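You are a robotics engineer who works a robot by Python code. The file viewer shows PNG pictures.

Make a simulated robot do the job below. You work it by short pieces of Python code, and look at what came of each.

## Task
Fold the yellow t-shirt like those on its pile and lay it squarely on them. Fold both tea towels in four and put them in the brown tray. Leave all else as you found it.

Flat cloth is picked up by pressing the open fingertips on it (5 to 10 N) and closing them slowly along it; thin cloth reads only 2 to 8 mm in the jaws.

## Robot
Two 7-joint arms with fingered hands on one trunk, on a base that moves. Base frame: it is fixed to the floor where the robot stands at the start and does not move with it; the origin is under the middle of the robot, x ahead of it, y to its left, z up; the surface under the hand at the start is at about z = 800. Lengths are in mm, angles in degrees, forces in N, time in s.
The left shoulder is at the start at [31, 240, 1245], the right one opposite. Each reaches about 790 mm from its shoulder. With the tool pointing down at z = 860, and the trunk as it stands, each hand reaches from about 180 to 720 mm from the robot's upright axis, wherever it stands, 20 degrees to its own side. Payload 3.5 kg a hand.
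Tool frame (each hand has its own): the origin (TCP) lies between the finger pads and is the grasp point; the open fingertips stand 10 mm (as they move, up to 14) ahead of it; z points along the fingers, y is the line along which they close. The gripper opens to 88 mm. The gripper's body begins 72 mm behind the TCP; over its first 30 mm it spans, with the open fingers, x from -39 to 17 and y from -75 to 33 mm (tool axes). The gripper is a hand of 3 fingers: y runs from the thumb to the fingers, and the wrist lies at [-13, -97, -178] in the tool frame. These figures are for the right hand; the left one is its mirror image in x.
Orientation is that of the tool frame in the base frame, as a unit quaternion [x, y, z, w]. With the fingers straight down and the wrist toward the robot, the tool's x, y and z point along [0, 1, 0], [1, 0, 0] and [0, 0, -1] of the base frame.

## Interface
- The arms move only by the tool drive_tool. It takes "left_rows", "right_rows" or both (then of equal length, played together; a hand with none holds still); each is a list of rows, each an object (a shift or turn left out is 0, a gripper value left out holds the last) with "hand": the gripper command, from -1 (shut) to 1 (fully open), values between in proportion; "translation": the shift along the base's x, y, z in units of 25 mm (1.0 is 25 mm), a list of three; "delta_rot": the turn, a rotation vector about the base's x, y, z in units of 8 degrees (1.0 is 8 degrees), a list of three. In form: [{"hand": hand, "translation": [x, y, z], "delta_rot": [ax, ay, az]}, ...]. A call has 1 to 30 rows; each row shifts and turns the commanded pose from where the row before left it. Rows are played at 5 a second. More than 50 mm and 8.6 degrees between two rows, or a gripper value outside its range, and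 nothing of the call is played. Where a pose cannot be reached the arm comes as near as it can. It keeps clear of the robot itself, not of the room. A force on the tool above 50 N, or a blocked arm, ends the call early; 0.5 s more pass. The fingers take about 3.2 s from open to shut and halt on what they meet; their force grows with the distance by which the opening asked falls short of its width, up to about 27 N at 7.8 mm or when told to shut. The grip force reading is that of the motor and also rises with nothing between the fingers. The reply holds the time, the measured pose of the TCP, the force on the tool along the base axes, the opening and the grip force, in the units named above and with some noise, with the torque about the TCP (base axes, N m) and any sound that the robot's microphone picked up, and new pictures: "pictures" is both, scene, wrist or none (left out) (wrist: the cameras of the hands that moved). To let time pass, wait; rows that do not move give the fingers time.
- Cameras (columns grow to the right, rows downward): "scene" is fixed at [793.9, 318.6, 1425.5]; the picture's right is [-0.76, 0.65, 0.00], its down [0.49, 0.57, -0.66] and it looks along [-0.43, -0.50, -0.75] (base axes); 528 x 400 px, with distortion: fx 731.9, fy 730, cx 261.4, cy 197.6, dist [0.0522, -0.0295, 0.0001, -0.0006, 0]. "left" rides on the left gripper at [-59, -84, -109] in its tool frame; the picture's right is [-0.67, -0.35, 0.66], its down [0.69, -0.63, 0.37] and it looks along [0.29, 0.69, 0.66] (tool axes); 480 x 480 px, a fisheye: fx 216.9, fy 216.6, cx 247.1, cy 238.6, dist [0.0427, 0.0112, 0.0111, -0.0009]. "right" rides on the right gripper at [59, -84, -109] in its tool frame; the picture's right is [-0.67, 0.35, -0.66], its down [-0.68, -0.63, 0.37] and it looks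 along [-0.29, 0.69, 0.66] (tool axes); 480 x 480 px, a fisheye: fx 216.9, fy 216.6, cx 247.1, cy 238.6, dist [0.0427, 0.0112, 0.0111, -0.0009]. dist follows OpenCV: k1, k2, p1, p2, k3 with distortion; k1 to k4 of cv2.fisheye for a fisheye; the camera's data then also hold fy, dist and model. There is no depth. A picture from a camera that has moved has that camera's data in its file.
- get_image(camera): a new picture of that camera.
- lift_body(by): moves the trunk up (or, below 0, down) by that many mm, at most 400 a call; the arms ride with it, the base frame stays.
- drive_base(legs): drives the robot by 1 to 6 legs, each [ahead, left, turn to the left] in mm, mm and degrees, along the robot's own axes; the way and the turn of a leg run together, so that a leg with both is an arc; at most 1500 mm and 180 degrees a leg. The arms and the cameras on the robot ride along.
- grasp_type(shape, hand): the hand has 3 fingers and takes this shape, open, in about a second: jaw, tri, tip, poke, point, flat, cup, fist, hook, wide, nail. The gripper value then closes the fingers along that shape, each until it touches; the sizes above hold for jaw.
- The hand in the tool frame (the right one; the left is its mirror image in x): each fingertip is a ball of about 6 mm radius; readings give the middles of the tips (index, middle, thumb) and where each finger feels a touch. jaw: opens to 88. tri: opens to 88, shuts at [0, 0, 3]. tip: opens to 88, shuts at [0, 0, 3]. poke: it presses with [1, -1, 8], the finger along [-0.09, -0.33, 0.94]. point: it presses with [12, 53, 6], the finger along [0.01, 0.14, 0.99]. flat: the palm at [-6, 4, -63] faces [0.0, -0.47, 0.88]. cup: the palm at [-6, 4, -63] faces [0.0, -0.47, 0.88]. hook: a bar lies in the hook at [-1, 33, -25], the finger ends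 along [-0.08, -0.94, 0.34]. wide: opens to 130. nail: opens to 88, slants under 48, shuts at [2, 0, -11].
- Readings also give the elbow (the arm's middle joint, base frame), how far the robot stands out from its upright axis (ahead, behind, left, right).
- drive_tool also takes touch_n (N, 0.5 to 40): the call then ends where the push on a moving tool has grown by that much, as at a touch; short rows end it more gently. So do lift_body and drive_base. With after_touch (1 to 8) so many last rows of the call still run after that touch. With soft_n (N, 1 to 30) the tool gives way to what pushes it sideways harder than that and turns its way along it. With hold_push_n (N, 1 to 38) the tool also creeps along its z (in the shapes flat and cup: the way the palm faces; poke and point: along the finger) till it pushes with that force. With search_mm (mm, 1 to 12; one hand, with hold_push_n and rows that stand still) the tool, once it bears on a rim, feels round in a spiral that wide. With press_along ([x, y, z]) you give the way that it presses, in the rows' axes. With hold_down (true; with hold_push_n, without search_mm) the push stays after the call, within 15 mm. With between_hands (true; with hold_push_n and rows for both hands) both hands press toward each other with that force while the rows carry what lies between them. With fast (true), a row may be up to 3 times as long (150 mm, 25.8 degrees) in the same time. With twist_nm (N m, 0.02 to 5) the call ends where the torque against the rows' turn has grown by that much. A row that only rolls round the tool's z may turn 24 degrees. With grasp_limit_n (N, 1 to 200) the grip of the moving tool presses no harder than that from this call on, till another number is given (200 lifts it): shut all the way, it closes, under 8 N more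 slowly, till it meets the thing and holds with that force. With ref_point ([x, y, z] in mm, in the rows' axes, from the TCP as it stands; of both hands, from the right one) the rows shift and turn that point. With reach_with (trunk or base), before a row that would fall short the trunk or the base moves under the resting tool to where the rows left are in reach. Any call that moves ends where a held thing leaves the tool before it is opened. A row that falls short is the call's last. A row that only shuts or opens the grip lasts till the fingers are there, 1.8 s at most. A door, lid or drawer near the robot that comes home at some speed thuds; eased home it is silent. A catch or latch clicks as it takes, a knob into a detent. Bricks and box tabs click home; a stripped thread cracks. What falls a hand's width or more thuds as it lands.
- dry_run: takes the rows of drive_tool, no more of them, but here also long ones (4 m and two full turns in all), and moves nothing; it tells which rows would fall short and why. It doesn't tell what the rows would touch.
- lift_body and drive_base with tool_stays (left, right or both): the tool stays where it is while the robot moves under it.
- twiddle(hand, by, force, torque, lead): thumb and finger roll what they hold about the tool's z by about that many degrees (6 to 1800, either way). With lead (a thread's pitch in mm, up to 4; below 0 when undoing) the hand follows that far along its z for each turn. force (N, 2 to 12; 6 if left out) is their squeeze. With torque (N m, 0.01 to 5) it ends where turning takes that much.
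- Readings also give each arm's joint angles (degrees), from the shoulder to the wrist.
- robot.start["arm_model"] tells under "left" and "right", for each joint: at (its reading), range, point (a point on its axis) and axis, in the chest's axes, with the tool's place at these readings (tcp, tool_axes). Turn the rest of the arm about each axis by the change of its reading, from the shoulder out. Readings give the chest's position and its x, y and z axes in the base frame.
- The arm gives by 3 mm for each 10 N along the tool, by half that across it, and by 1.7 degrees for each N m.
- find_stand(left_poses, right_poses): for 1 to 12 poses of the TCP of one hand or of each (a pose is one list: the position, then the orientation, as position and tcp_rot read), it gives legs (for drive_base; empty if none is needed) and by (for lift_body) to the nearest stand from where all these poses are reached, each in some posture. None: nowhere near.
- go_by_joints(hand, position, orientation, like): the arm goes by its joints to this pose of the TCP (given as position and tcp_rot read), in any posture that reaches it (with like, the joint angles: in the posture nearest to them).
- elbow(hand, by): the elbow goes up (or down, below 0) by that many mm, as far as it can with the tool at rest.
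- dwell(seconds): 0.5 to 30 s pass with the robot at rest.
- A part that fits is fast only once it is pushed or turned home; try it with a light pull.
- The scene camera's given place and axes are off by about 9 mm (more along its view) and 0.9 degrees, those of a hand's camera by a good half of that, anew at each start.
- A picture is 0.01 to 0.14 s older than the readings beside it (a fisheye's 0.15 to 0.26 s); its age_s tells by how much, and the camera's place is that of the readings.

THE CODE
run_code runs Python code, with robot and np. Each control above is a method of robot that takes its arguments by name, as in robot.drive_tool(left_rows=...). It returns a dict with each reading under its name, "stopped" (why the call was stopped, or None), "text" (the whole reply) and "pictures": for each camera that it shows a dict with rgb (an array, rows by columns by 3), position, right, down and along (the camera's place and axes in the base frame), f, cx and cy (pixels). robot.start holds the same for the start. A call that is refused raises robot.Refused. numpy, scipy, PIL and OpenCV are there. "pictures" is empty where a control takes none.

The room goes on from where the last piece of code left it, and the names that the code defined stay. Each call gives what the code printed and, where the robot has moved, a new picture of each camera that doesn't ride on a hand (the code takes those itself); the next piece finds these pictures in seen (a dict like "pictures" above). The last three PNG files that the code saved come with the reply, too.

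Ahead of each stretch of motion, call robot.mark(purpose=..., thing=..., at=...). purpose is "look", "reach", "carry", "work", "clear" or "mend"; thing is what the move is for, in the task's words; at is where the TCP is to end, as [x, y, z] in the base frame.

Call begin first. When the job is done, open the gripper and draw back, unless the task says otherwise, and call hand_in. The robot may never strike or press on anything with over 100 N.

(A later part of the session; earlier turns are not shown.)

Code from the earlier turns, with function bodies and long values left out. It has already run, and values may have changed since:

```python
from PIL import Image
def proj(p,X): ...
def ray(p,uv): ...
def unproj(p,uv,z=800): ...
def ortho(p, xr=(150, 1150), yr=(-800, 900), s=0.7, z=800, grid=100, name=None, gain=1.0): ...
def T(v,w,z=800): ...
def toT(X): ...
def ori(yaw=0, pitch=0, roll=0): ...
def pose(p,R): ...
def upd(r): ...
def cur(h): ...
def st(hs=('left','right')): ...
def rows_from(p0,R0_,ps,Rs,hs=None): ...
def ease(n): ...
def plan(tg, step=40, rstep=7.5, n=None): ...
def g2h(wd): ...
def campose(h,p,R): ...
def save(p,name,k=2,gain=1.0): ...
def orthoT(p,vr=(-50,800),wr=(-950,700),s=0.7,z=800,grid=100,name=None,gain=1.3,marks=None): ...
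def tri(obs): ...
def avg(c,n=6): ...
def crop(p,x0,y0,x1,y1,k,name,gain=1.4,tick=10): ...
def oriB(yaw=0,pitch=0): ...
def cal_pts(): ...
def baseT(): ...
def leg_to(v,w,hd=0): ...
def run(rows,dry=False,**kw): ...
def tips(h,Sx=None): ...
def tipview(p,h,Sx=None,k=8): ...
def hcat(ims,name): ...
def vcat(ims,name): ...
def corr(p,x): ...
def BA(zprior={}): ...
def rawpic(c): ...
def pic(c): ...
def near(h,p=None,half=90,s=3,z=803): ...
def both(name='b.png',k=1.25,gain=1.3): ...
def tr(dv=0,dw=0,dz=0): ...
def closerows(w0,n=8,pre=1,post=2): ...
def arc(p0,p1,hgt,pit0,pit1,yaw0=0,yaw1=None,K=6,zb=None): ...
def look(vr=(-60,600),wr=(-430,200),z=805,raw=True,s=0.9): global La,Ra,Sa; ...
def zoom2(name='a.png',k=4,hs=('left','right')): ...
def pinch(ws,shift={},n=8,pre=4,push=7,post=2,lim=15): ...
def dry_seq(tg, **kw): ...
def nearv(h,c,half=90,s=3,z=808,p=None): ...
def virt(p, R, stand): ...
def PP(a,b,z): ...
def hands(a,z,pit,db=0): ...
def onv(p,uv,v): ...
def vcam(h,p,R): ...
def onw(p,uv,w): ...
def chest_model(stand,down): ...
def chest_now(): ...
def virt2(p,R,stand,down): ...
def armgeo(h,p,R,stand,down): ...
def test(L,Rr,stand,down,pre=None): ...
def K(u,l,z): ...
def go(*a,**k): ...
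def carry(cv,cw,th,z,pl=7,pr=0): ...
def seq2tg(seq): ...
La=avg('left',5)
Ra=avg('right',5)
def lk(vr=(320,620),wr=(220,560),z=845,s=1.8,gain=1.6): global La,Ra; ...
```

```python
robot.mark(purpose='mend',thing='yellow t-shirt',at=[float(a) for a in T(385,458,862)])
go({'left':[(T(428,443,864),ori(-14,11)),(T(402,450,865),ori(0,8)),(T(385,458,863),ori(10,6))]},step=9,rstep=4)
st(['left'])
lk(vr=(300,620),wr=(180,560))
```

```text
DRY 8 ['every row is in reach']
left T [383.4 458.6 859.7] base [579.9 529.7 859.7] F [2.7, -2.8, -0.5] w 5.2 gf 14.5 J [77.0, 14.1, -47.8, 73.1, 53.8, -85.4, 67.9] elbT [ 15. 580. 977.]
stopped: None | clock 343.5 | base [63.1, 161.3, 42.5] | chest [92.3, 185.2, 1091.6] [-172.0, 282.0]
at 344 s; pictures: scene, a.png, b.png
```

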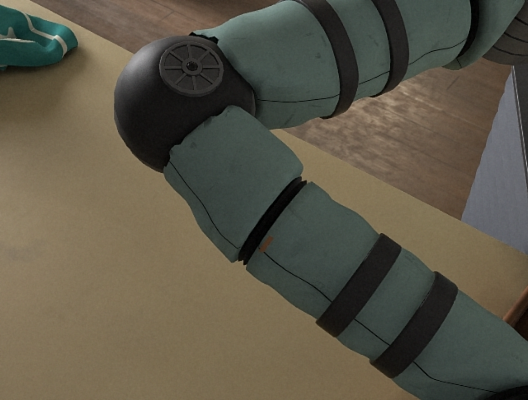

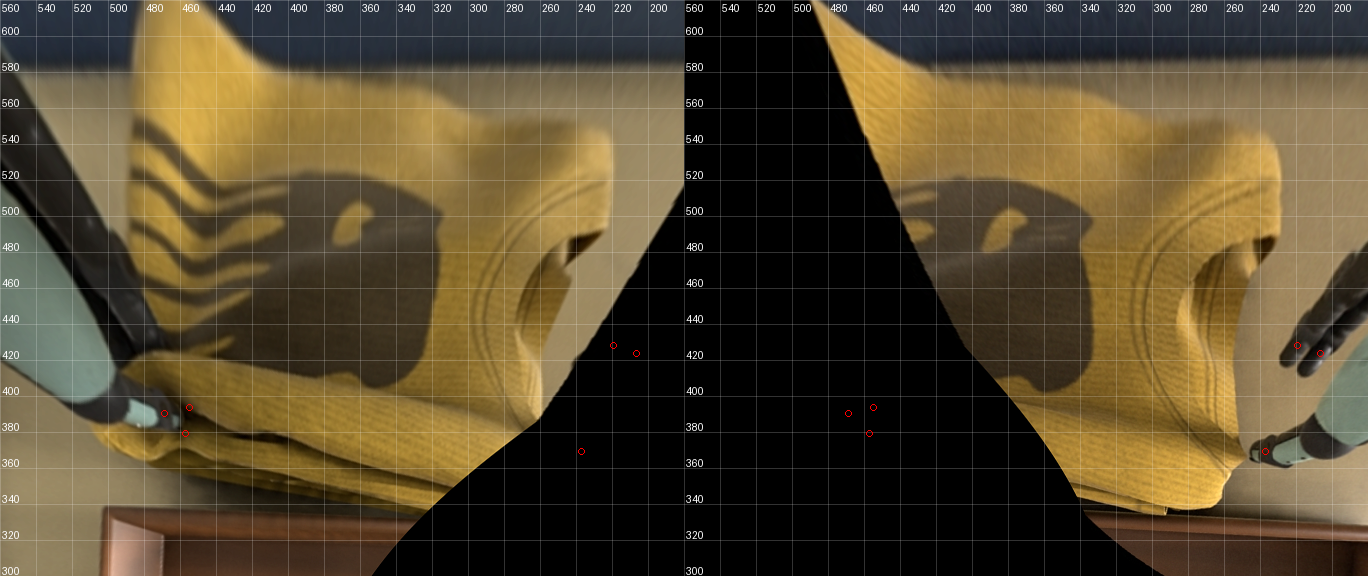

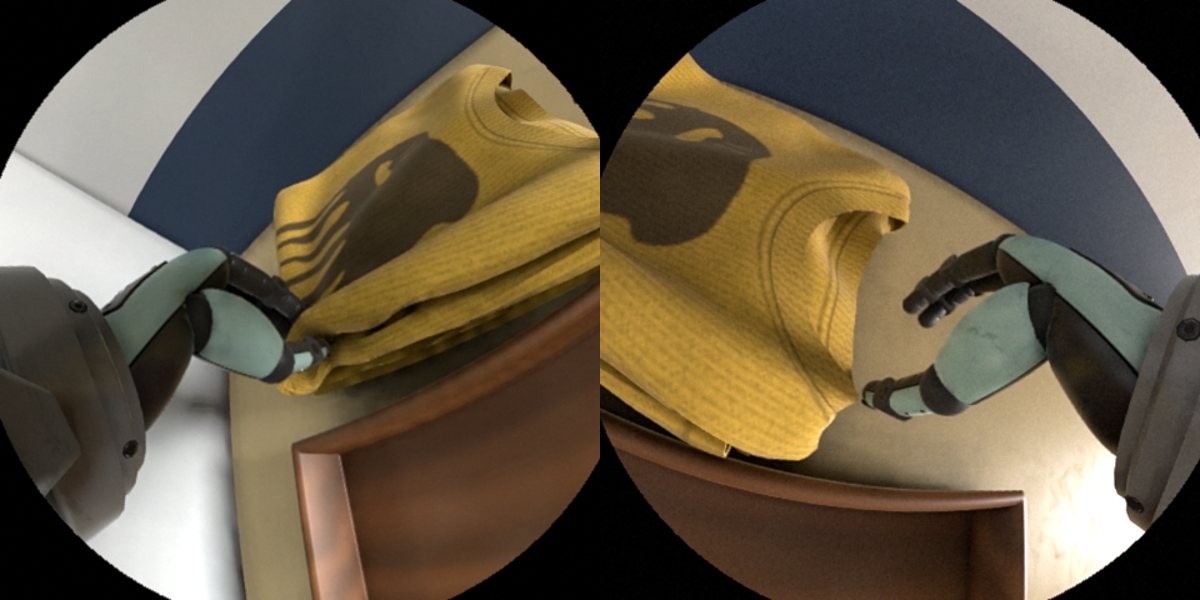

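```python
crop(La,200,30,480,330,4,'a.png',gain=2.0,tick=10)
crop(Ra,0,30,280,380,3,'b.png',gain=1.8,tick=10)
```

```text
at 344 s; pictures: a.png, b.png
```

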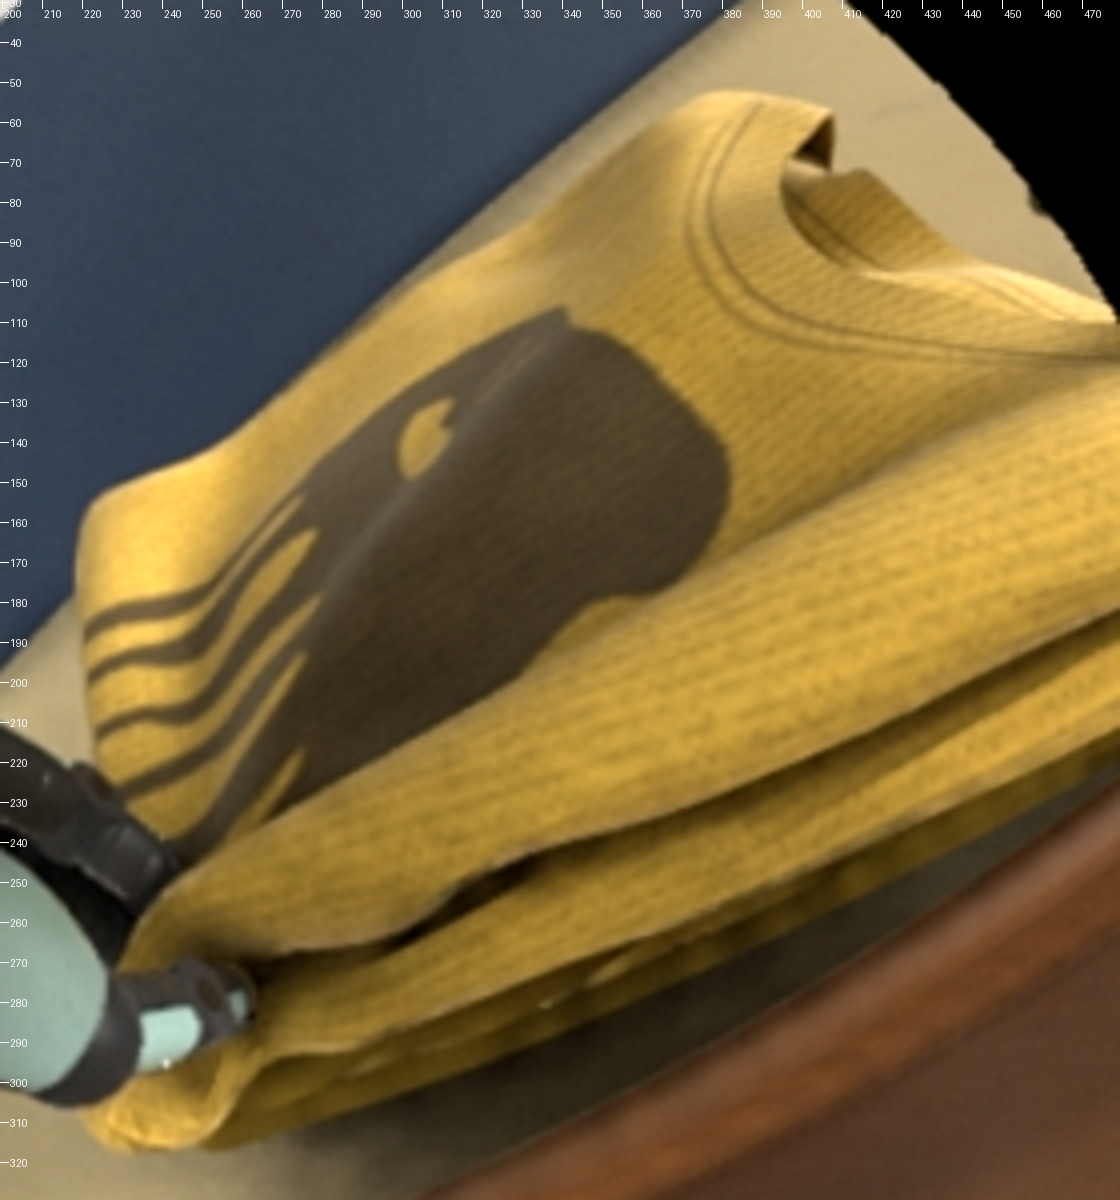

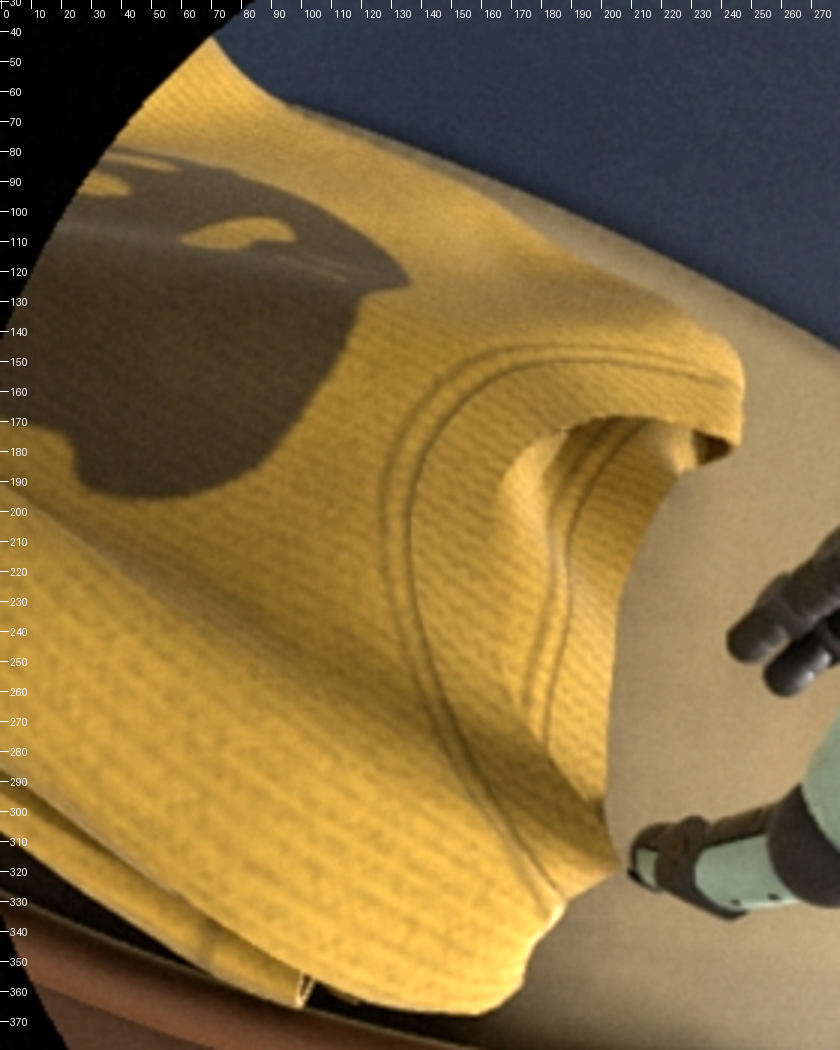

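```python
for nm,a,b in [('far neck',(407,57),(246,177)),('far seam',(390,54),(245,157)),('print tip',(341,106),(136,125)),('print notch',(341,111),(120,128)),('spot tip',(313,130),(97,109)),('spot low',(301,149),(60,110)),('stripe4 tip',(278,162),(43,93)),('print near',(347,179),(22,174)),('far crease',(230,150),(70,41))]:
    X,e=tri([(La,a),(Ra,b)]);print(nm,X.round(0),e)
for z in (850,860): print(toT(unproj(Ra,[(206,318),(100,365)],z)).round(0),toT(unproj(La,[(228,316)],z)).round(0))
```

```text
far neck [481. 232. 852.] [0.3, 0.3]
far seam [498. 238. 858.] [0.6, 0.6]
print tip [468. 324. 863.] [0.0, 0.0]
print notch [456. 330. 866.] [0.7, 0.7]
spot tip [473. 356. 861.] [0.5, 0.5]
spot low [458. 376. 862.] [0.7, 0.7]
stripe4 tip [469. 399. 862.] [0.2, 0.2]
print near [406. 366. 853.] [0.1, 0.1]
far crease [550. 438. 873.] [0.2, 0.2]
[[365. 249. 850.]
 [334. 292. 850.]] [[370. 496. 850.]]
[[362. 253. 860.]
 [335. 291. 860.]] [[363. 486. 860.]]
at 344 s; pictures: none, as the robot has not moved
```

```python
go({'left':[(T(386,469,861),ori(8,4))]},step=6)
robot.mark(purpose='clear',thing='yellow t-shirt',at=[float(a) for a in T(410,430,1010)])
y=cur('left')[1].apply([0,1,0]);y[2]=0
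run({'left':[{'hand':g2h(6+32*(i+1)/6),'translation':[float(a) for a in -y*6/6/25]} for i in range(6)]+[{}]}); st(['left'])
go({'left':[(T(381,468,885),None),(T(398,450,950),ori(0,8)),(T(420,420,1010),ori(-5,12))]},step=26)
st(['left'])
lk(vr=(300,620),wr=(180,560),z=855)
```

```text
DRY 2 ['every row is in reach']
left T [380.6 469.1 860.7] base [574.9 539.4 860.7] F [0.9, -1.8, -0.2] w 37.2 gf 0.0 J [77.1, 15.4, -46.9, 72.7, 56.9, -85.2, 64.2] elbT [ 12. 587. 980.]
stopped: None | clock 348.5 | base [63.1, 161.3, 42.5] | chest [92.0, 185.4, 1091.6] [-172.0, 282.0]
DRY 7 ['every row is in reach']
left T [ 419.8  419.4 1009.8] base [ 623.8  499.2 1009.8] F [-1.5, -2.4, -2.3] w 36.6 gf 0.0 J [92.2, 12.2, -39.5, 66.3, 66.1, -83.6, 50.2] elbT [  47.  562. 1056.]
stopped: None | clock 350.4 | base [63.1, 161.3, 42.5] | chest [92.3, 185.4, 1091.6] [-172.0, 282.0]
at 350 s; pictures: scene, a.png, b.png
```

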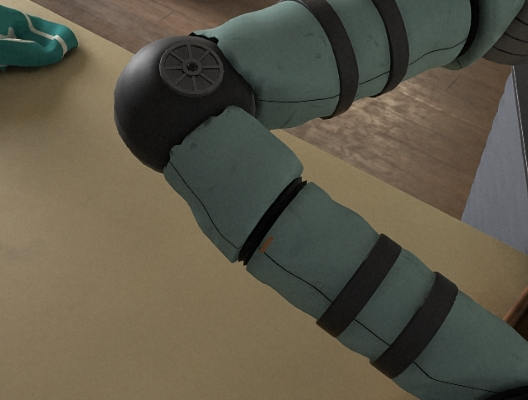

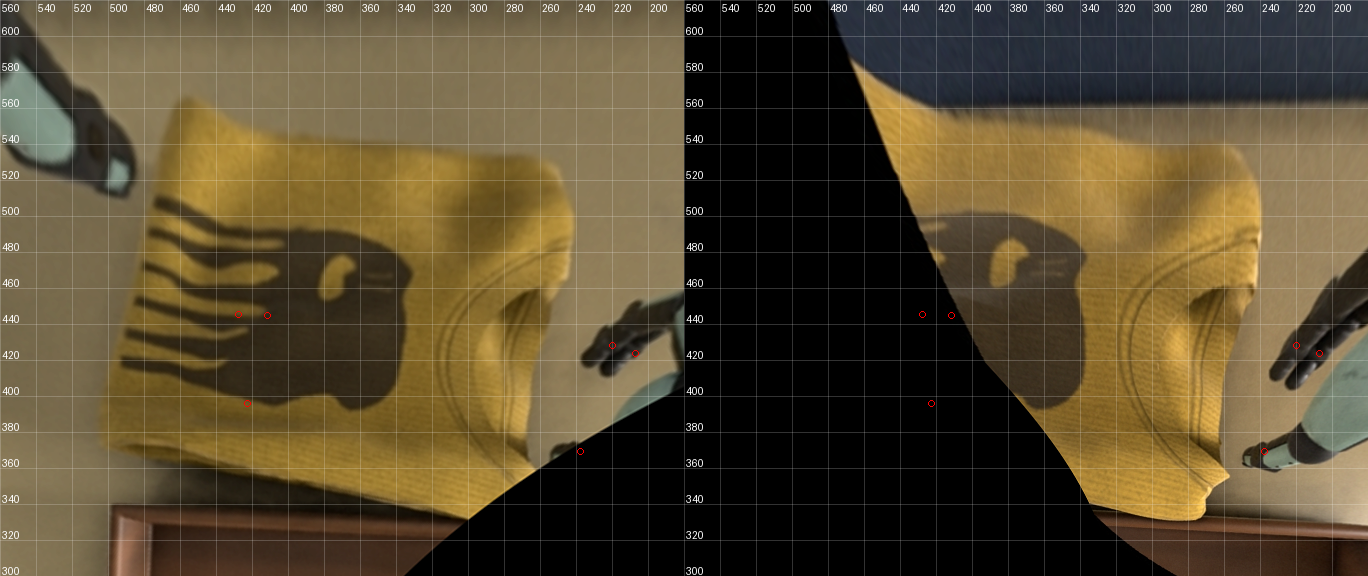

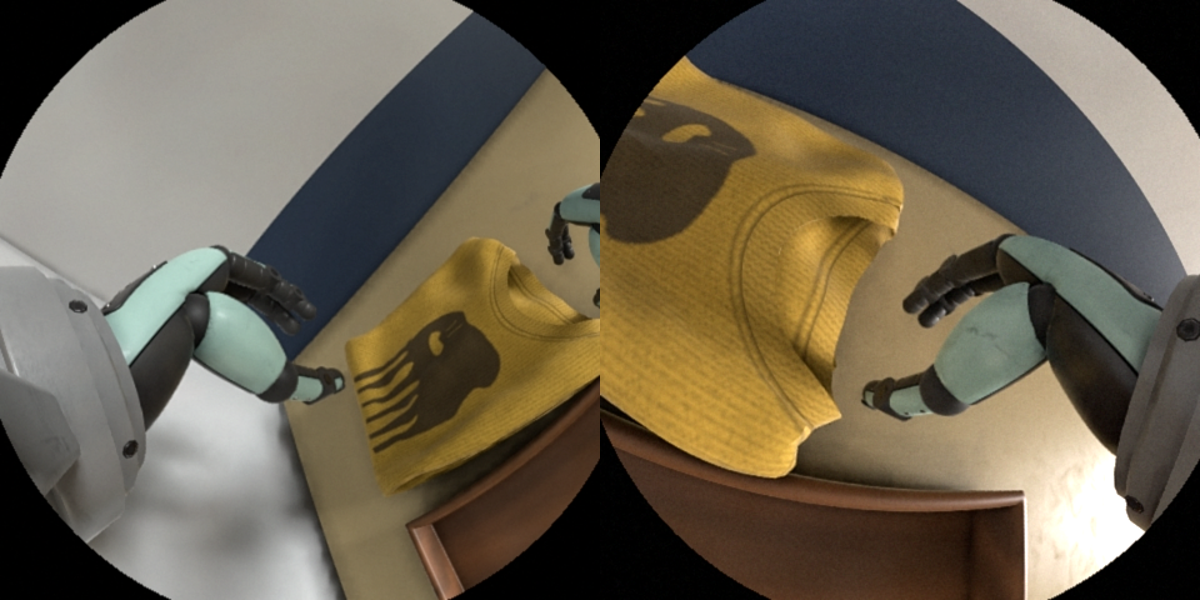

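```python
robot.mark(purpose='mend',thing='pile',at=[float(a) for a in T(470,289,816)])
go({'right':[(T(398,232,822),ori(-21,0,17)),(T(400,246,816),ori(-21,0,18))]},step=12)
st(['right'])
go({'right':[(T(404,255,816),ori(-20,0,18)),(T(436,272,816),ori(-14,0,18)),(T(470,290,816),ori(-7,0,18))]},step=7)
st(['right'])
lk(vr=(300,660),wr=(180,600),z=855,s=1.6)
```

```text
DRY 3 ['every row is in reach']
right T [399.5 245.7 815.7] base [641.  325.2 815.7] F [-0.7, -1.9, 1.9] w 48.9 gf 0.1 J [76.5, 72.3, -81.4, 119.8, 65.5, -94.6, 163.3] elbT [ 283.  -53. 1083.]
stopped: None | clock 351.4 | base [63.1, 161.3, 42.5] | chest [92.2, 185.5, 1091.6] [-172.0, 282.0]
DRY 13 ['every row is in reach']
right T [470.5 290.3 816.5] base [700.8 383.9 816.5] F [-1.8, -0.7, -0.7] w 48.3 gf 0.0 J [77.3, 67.5, -78.4, 100.6, 61.0, -71.4, 131.5] elbT [ 290.  -30. 1074.]
stopped: None | clock 354.3 | base [63.1, 161.3, 42.5] | chest [92.5, 185.4, 1091.6] [-172.0, 282.0]
at 354 s; pictures: scene, a.png, b.png
```

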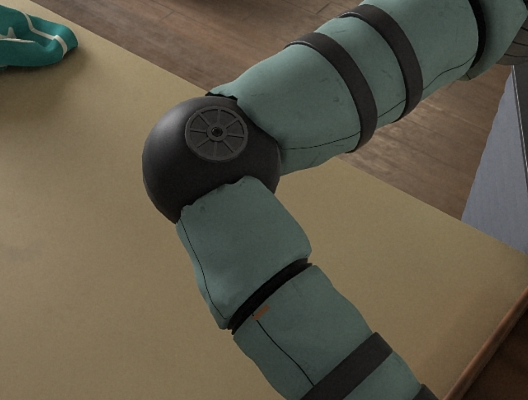

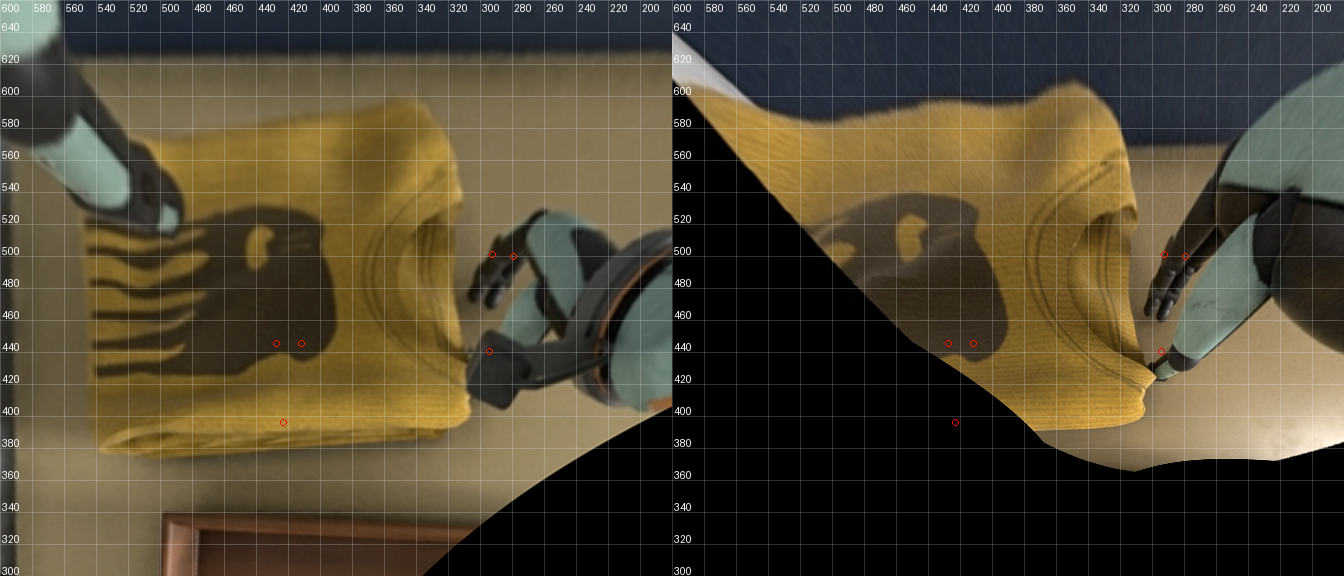

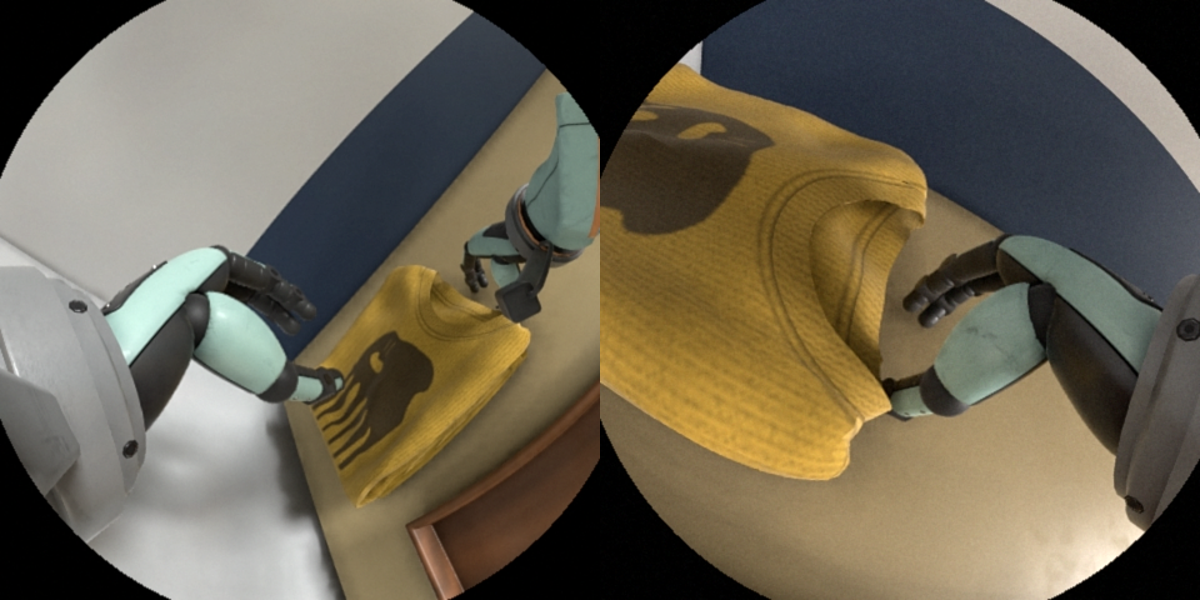

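```python
robot.mark(purpose='clear',thing='yellow t-shirt',at=[float(a) for a in T(420,170,930)])
go({'right':[(T(462,262,822),ori(-6,0,15)),(T(445,215,870),ori(10,0,8)),(T(420,170,935),ori(35,10,0))]},step=30)
st(['right'])
lk(vr=(300,660),wr=(180,600),z=840,s=1.6)
crop(Ra,0,40,300,300,4,'c.png',gain=1.8,tick=10)
```

```text
DRY 8 ['every row is in reach']
right T [419.9 169.9 934.8] base [677.1 255.5 934.8] F [-1.3, -1.2, -1.8] w 48.4 gf 0.1 J [80.8, 103.8, -76.4, 125.4, 68.7, -46.5, 71.4] elbT [ 199. -163. 1173.]
stopped: None | clock 356.4 | base [63.1, 161.3, 42.5] | chest [92.2, 184.8, 1092.0] [-172.0, 282.0]
at 356 s; pictures: scene, a.png, b.png, c.png
```

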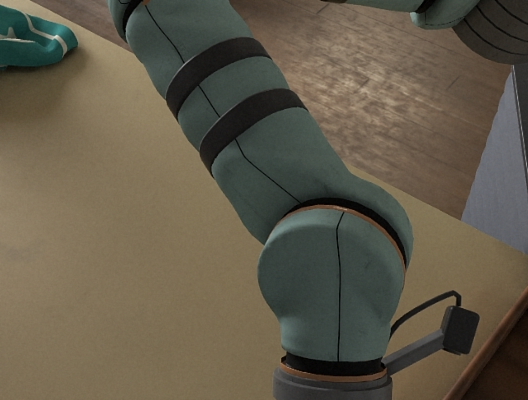

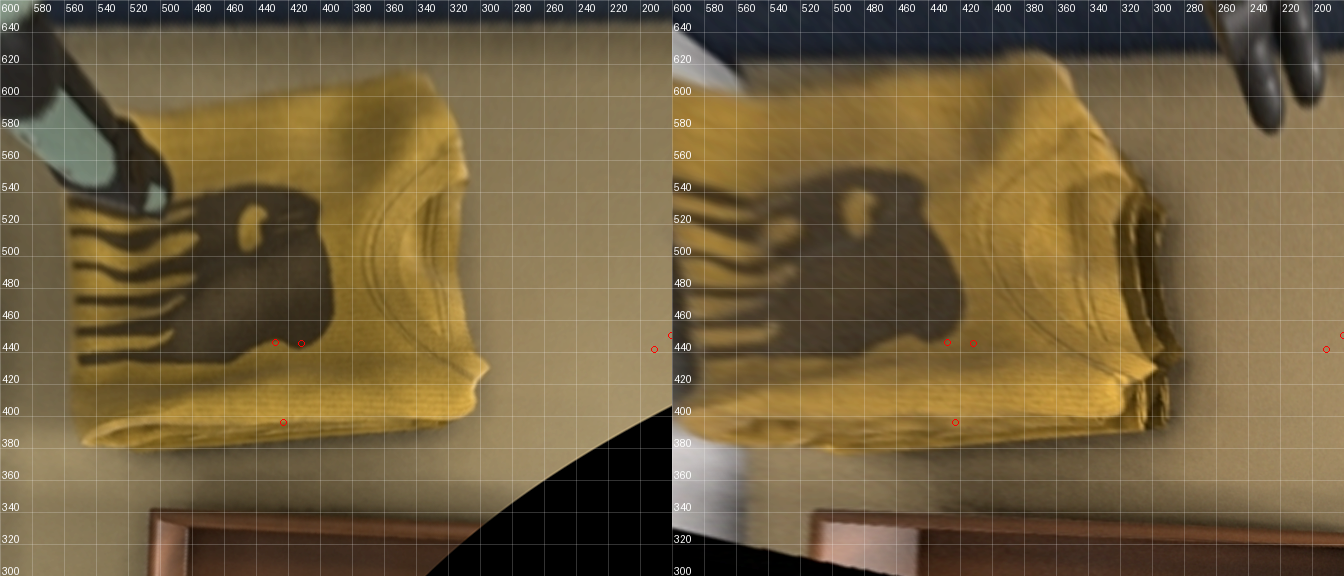

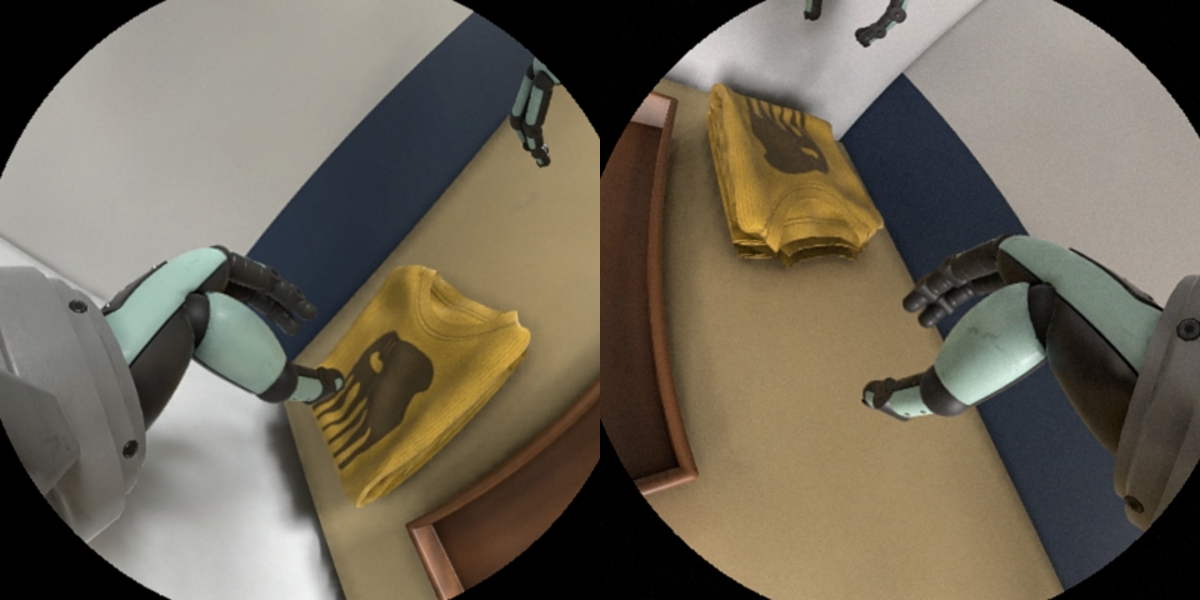

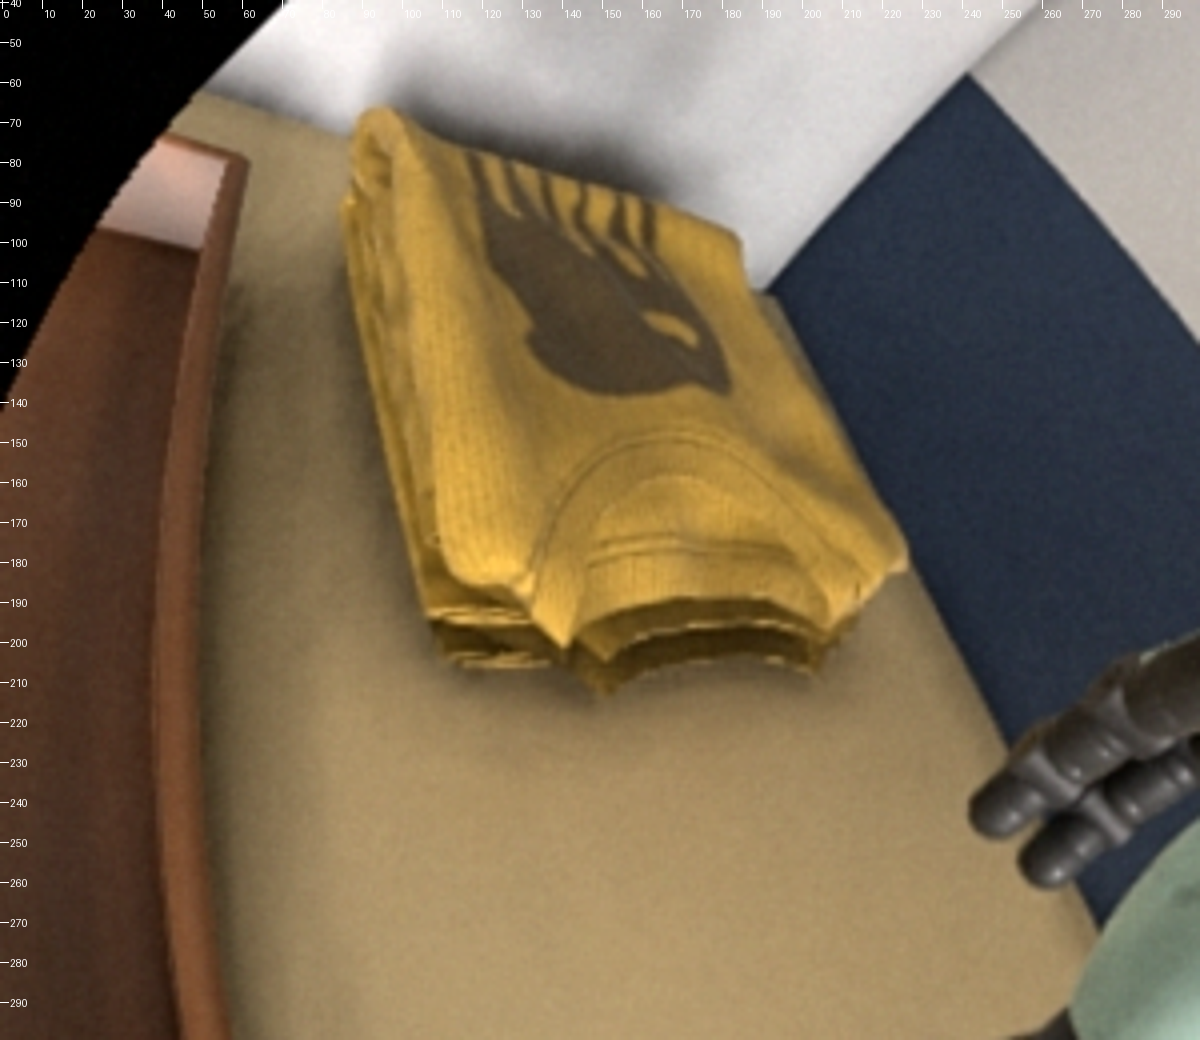

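```python
print('pile necks now',toT(unproj(Ra,[(151,204),(206,200)],831)).round(0),' start (450,289),(552,300)')
print(tri([(La,(413,248)),(Ra,(141,201))]))
SH_done=(La,Ra)
for n in ['R1','R2','R3']: print(n,toT(globals()[n]['position']).round(0))
hcat([Image.fromarray(np.clip(globals()[n]['rgb']*1.4,0,255).astype(np.uint8)).resize((600,600),Image.BICUBIC) for n in ['R1','R2']],'a.png')
hcat([orthoT(globals()[n],vr=(-100,720),wr=(-1050,-350),s=0.9,z=820,grid=50,gain=1.5) for n in ['R1','R2']],'b.png')
hcat([Image.fromarray(np.clip(globals()[n]['rgb']*1.4,0,255).astype(np.uint8)).resize((600,600),Image.BICUBIC) for n in ['R3','p']],'c.png')
```

```text
pile necks now [[450. 300. 831.]
 [552. 313. 831.]]  start (450,289),(552,300)
(array([428.70356826, 294.6492413 , 843.57380909]), [0.1, 0.1])
R1 [  37. -168. 1049.]
R2 [ -27. -125. 1061.]
R3 [  -2. -306. 1061.]
Traceback (most recent call last):
  File "code119", line 7, in <module>
    hcat([Image.fromarray(np.clip(globals()[n]['rgb']*1.4,0,255).astype(np.uint8)).resize((600,600),Image.BICUBIC) for n in ['R3','p']],'c.png')
                                  ~~~~~~~~~~~~^^^^^^^
IndexError: only integers, slices (`:`), ellipsis (`...`), numpy.newaxis (`None`) and integer or boolean arrays are valid indices
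at 356 s; pictures: a.png, b.png
```

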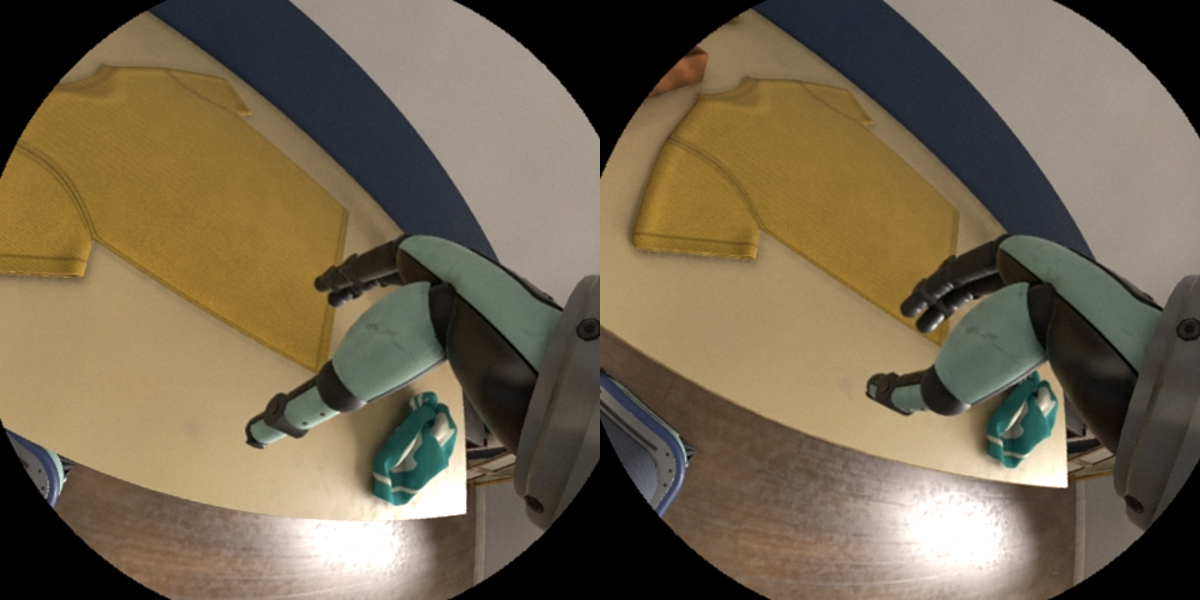

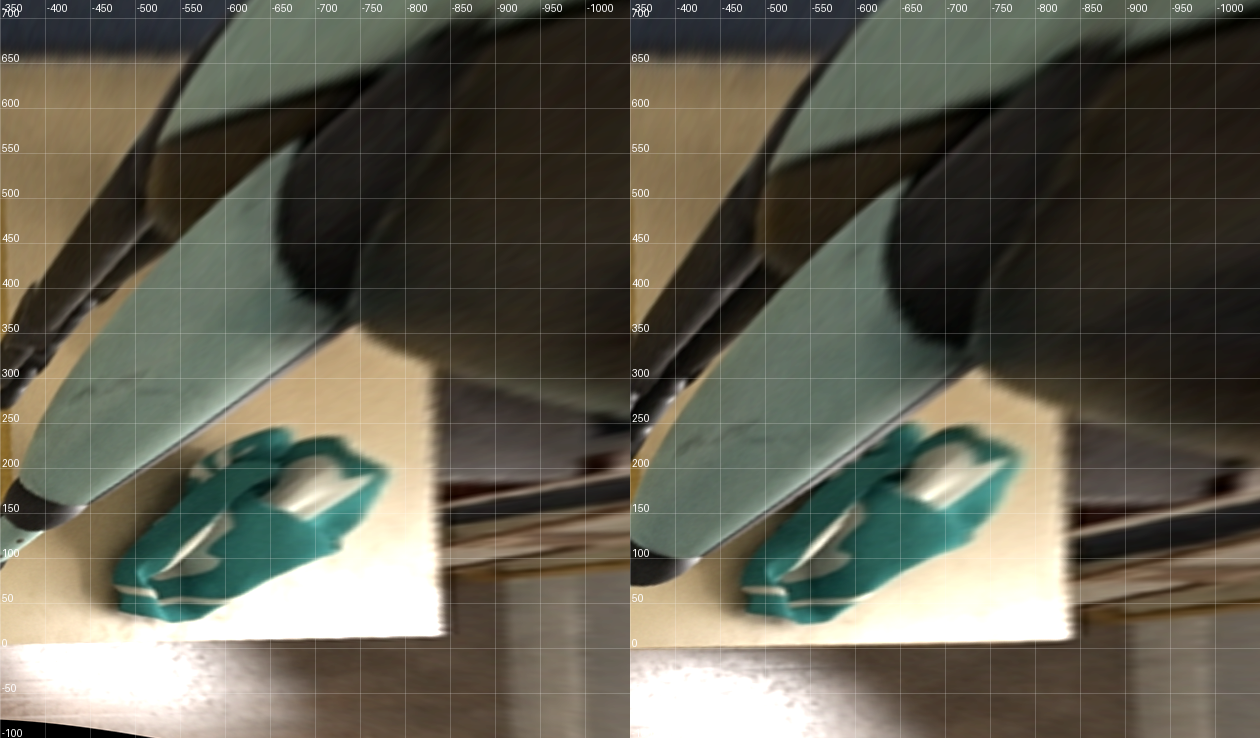

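```python
st()
robot.mark(purpose='reach',thing='tea towel',at=[float(a) for a in T(290,-770,1040)])
upd(robot.drive_base(legs=[leg_to(-230,-430,0)])); st(); print(baseT())
upd(robot.lift_body(by=110)); st()
La=avg('left',5);Ra=avg('right',5)
print(toT(La['position']),toT(Ra['position']))
hcat([orthoT(q,vr=(-20,680),wr=(-950,-400),s=1.2,z=820,grid=50,gain=1.4) for q in (La,Ra)],'a.png'); both()
```

```text
left T [ 420.3  419.7 1009.6] base [ 624.2  499.6 1009.6] F [1.1, -1.5, -2.9] w 36.6 gf 0.0 J [92.2, 12.2, -39.5, 66.1, 66.0, -83.4, 50.0] elbT [  47.  562. 1057.]
right T [419.9 169.9 934.8] base [677.1 255.5 934.8] F [-1.3, -1.2, -1.8] w 48.4 gf 0.1 J [80.8, 103.8, -76.4, 125.4, 68.7, -46.5, 71.4] elbT [ 199. -163. 1173.]
stopped: None | clock 356.4 | base [63.1, 161.3, 42.5] | chest [92.2, 184.8, 1092.0] [-172.0, 282.0]
left T [ 414.4 -553.4 1009.8] base [ 825.8 -452.4 1009.8] F [-1.5, -2.3, -2.2] w 36.6 gf 0.1 J [92.2, 12.2, -39.5, 66.1, 66.0, -83.4, 50.0] elbT [ 163. -244. 1057.]
right T [ 288.9 -769.5  934.7] base [ 749.2 -690.3  934.7] F [-0.3, 1.1, 0.5] w 48.4 gf 0.1 J [80.8, 103.8, -76.4, 125.4, 68.8, -46.5, 71.5] elbT [ -69. -947. 1173.]
stopped: None | clock 360.5 | base [173.0, -461.4, 12.3] | chest [207.7, -458.4, 1092.0] [-172.0, 282.0]
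(np.float64(-225.30814490385848), np.float64(-423.1148778286837), np.float64(0.0))
left T [ 415.3 -554.2 1117.9] base [ 826.8 -453.  1117.9] F [-2.3, -1.7, -0.4] w 36.6 gf 0.0 J [86.2, 2.2, -27.9, 49.3, 57.7, -77.2, 34.6] elbT [ 113. -279. 1177.]
right T [ 289.6 -770.2 1042.8] base [ 750.  -690.8 1042.8] F [-2.1, 0.0, 1.1] w 48.4 gf 0.1 J [53.7, 90.8, -51.7, 115.7, 72.9, -54.2, 64.5] elbT [ -78. -948. 1240.]
stopped: None | clock 362.4 | base [173.0, -461.4, 12.3] | chest [170.0, -467.2, 1206.6] [-282.0, 172.0]
[ 291.25025107 -540.53313022 1209.75602246] [ 190.27888401 -723.19398516 1131.16146806]
at 362 s; pictures: scene, a.png, b.png
```

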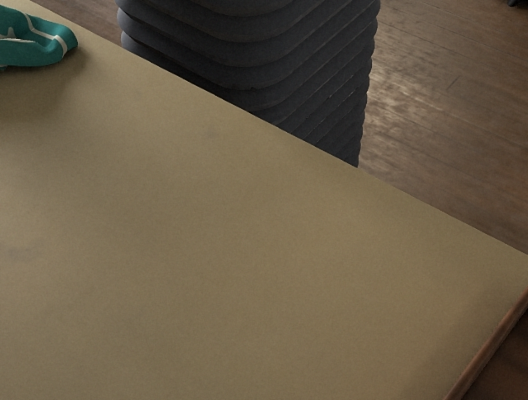

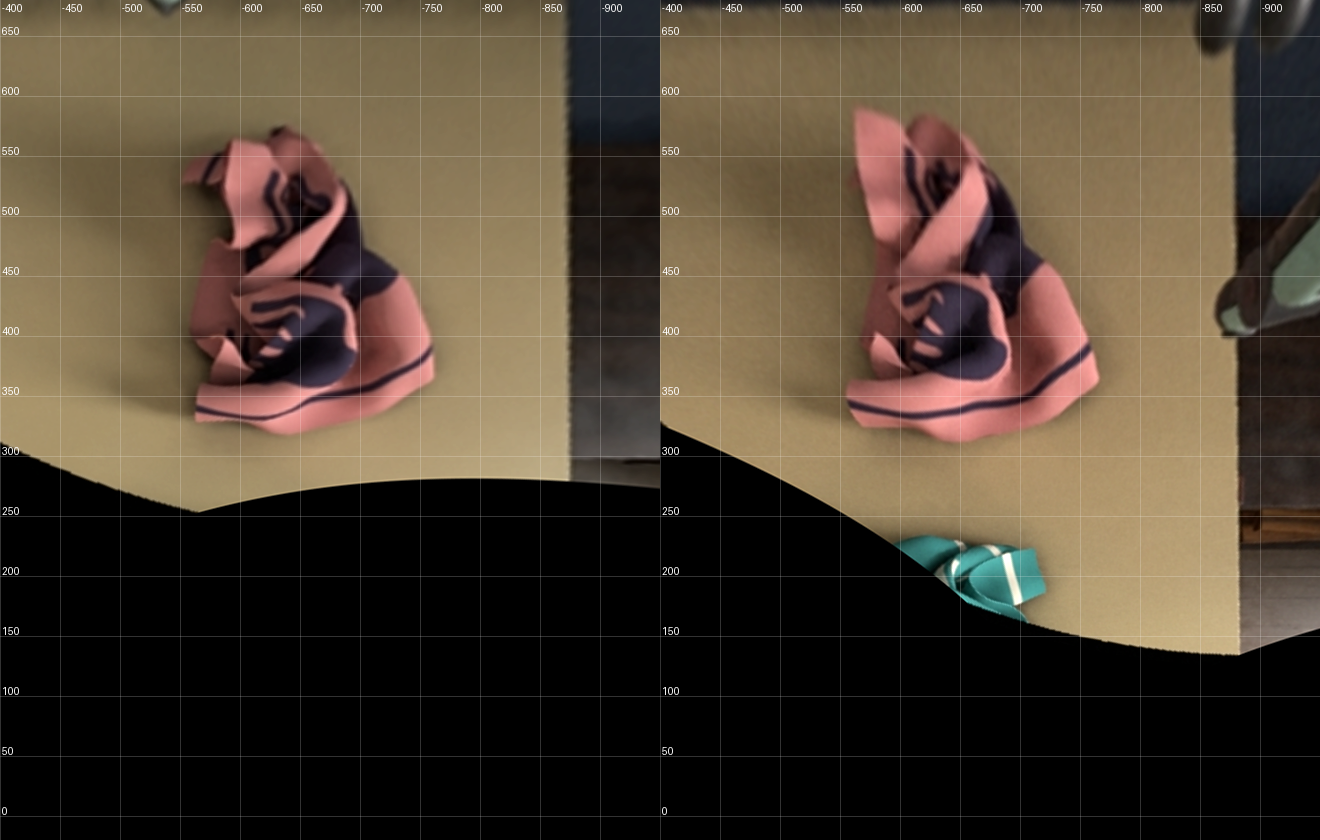

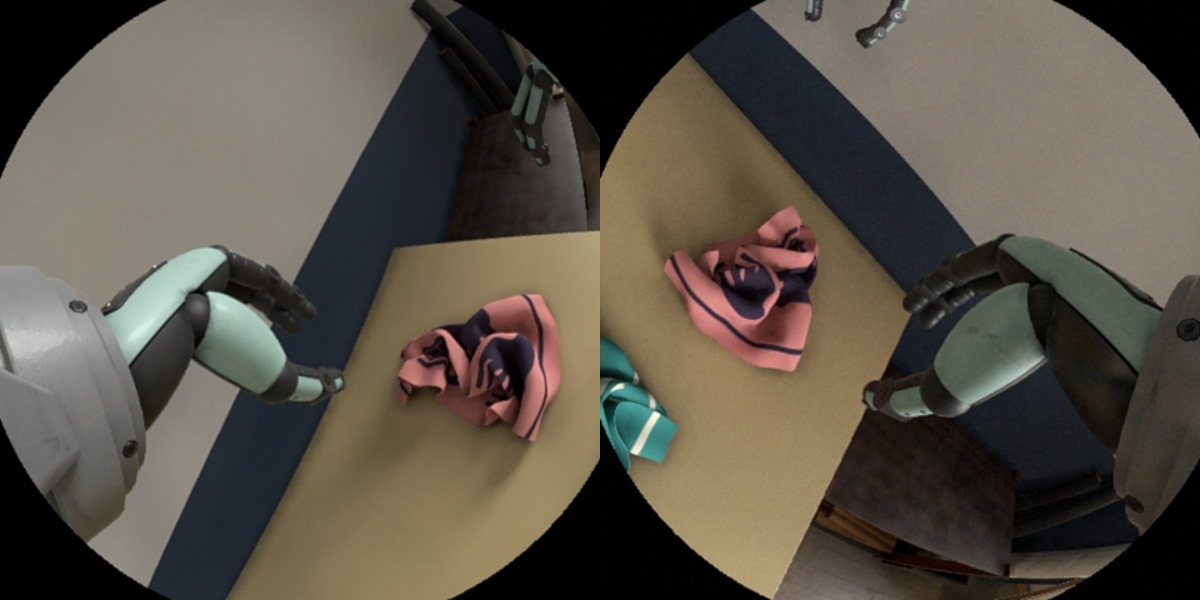

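```python
La=avg('left',10);Ra=avg('right',10)
crop(La,305,220,465,365,7,'a.png',gain=1.6,tick=10)
crop(Ra,40,155,190,305,7,'b.png',gain=1.5,tick=10)
```

```text
at 362 s; pictures: a.png, b.png
```

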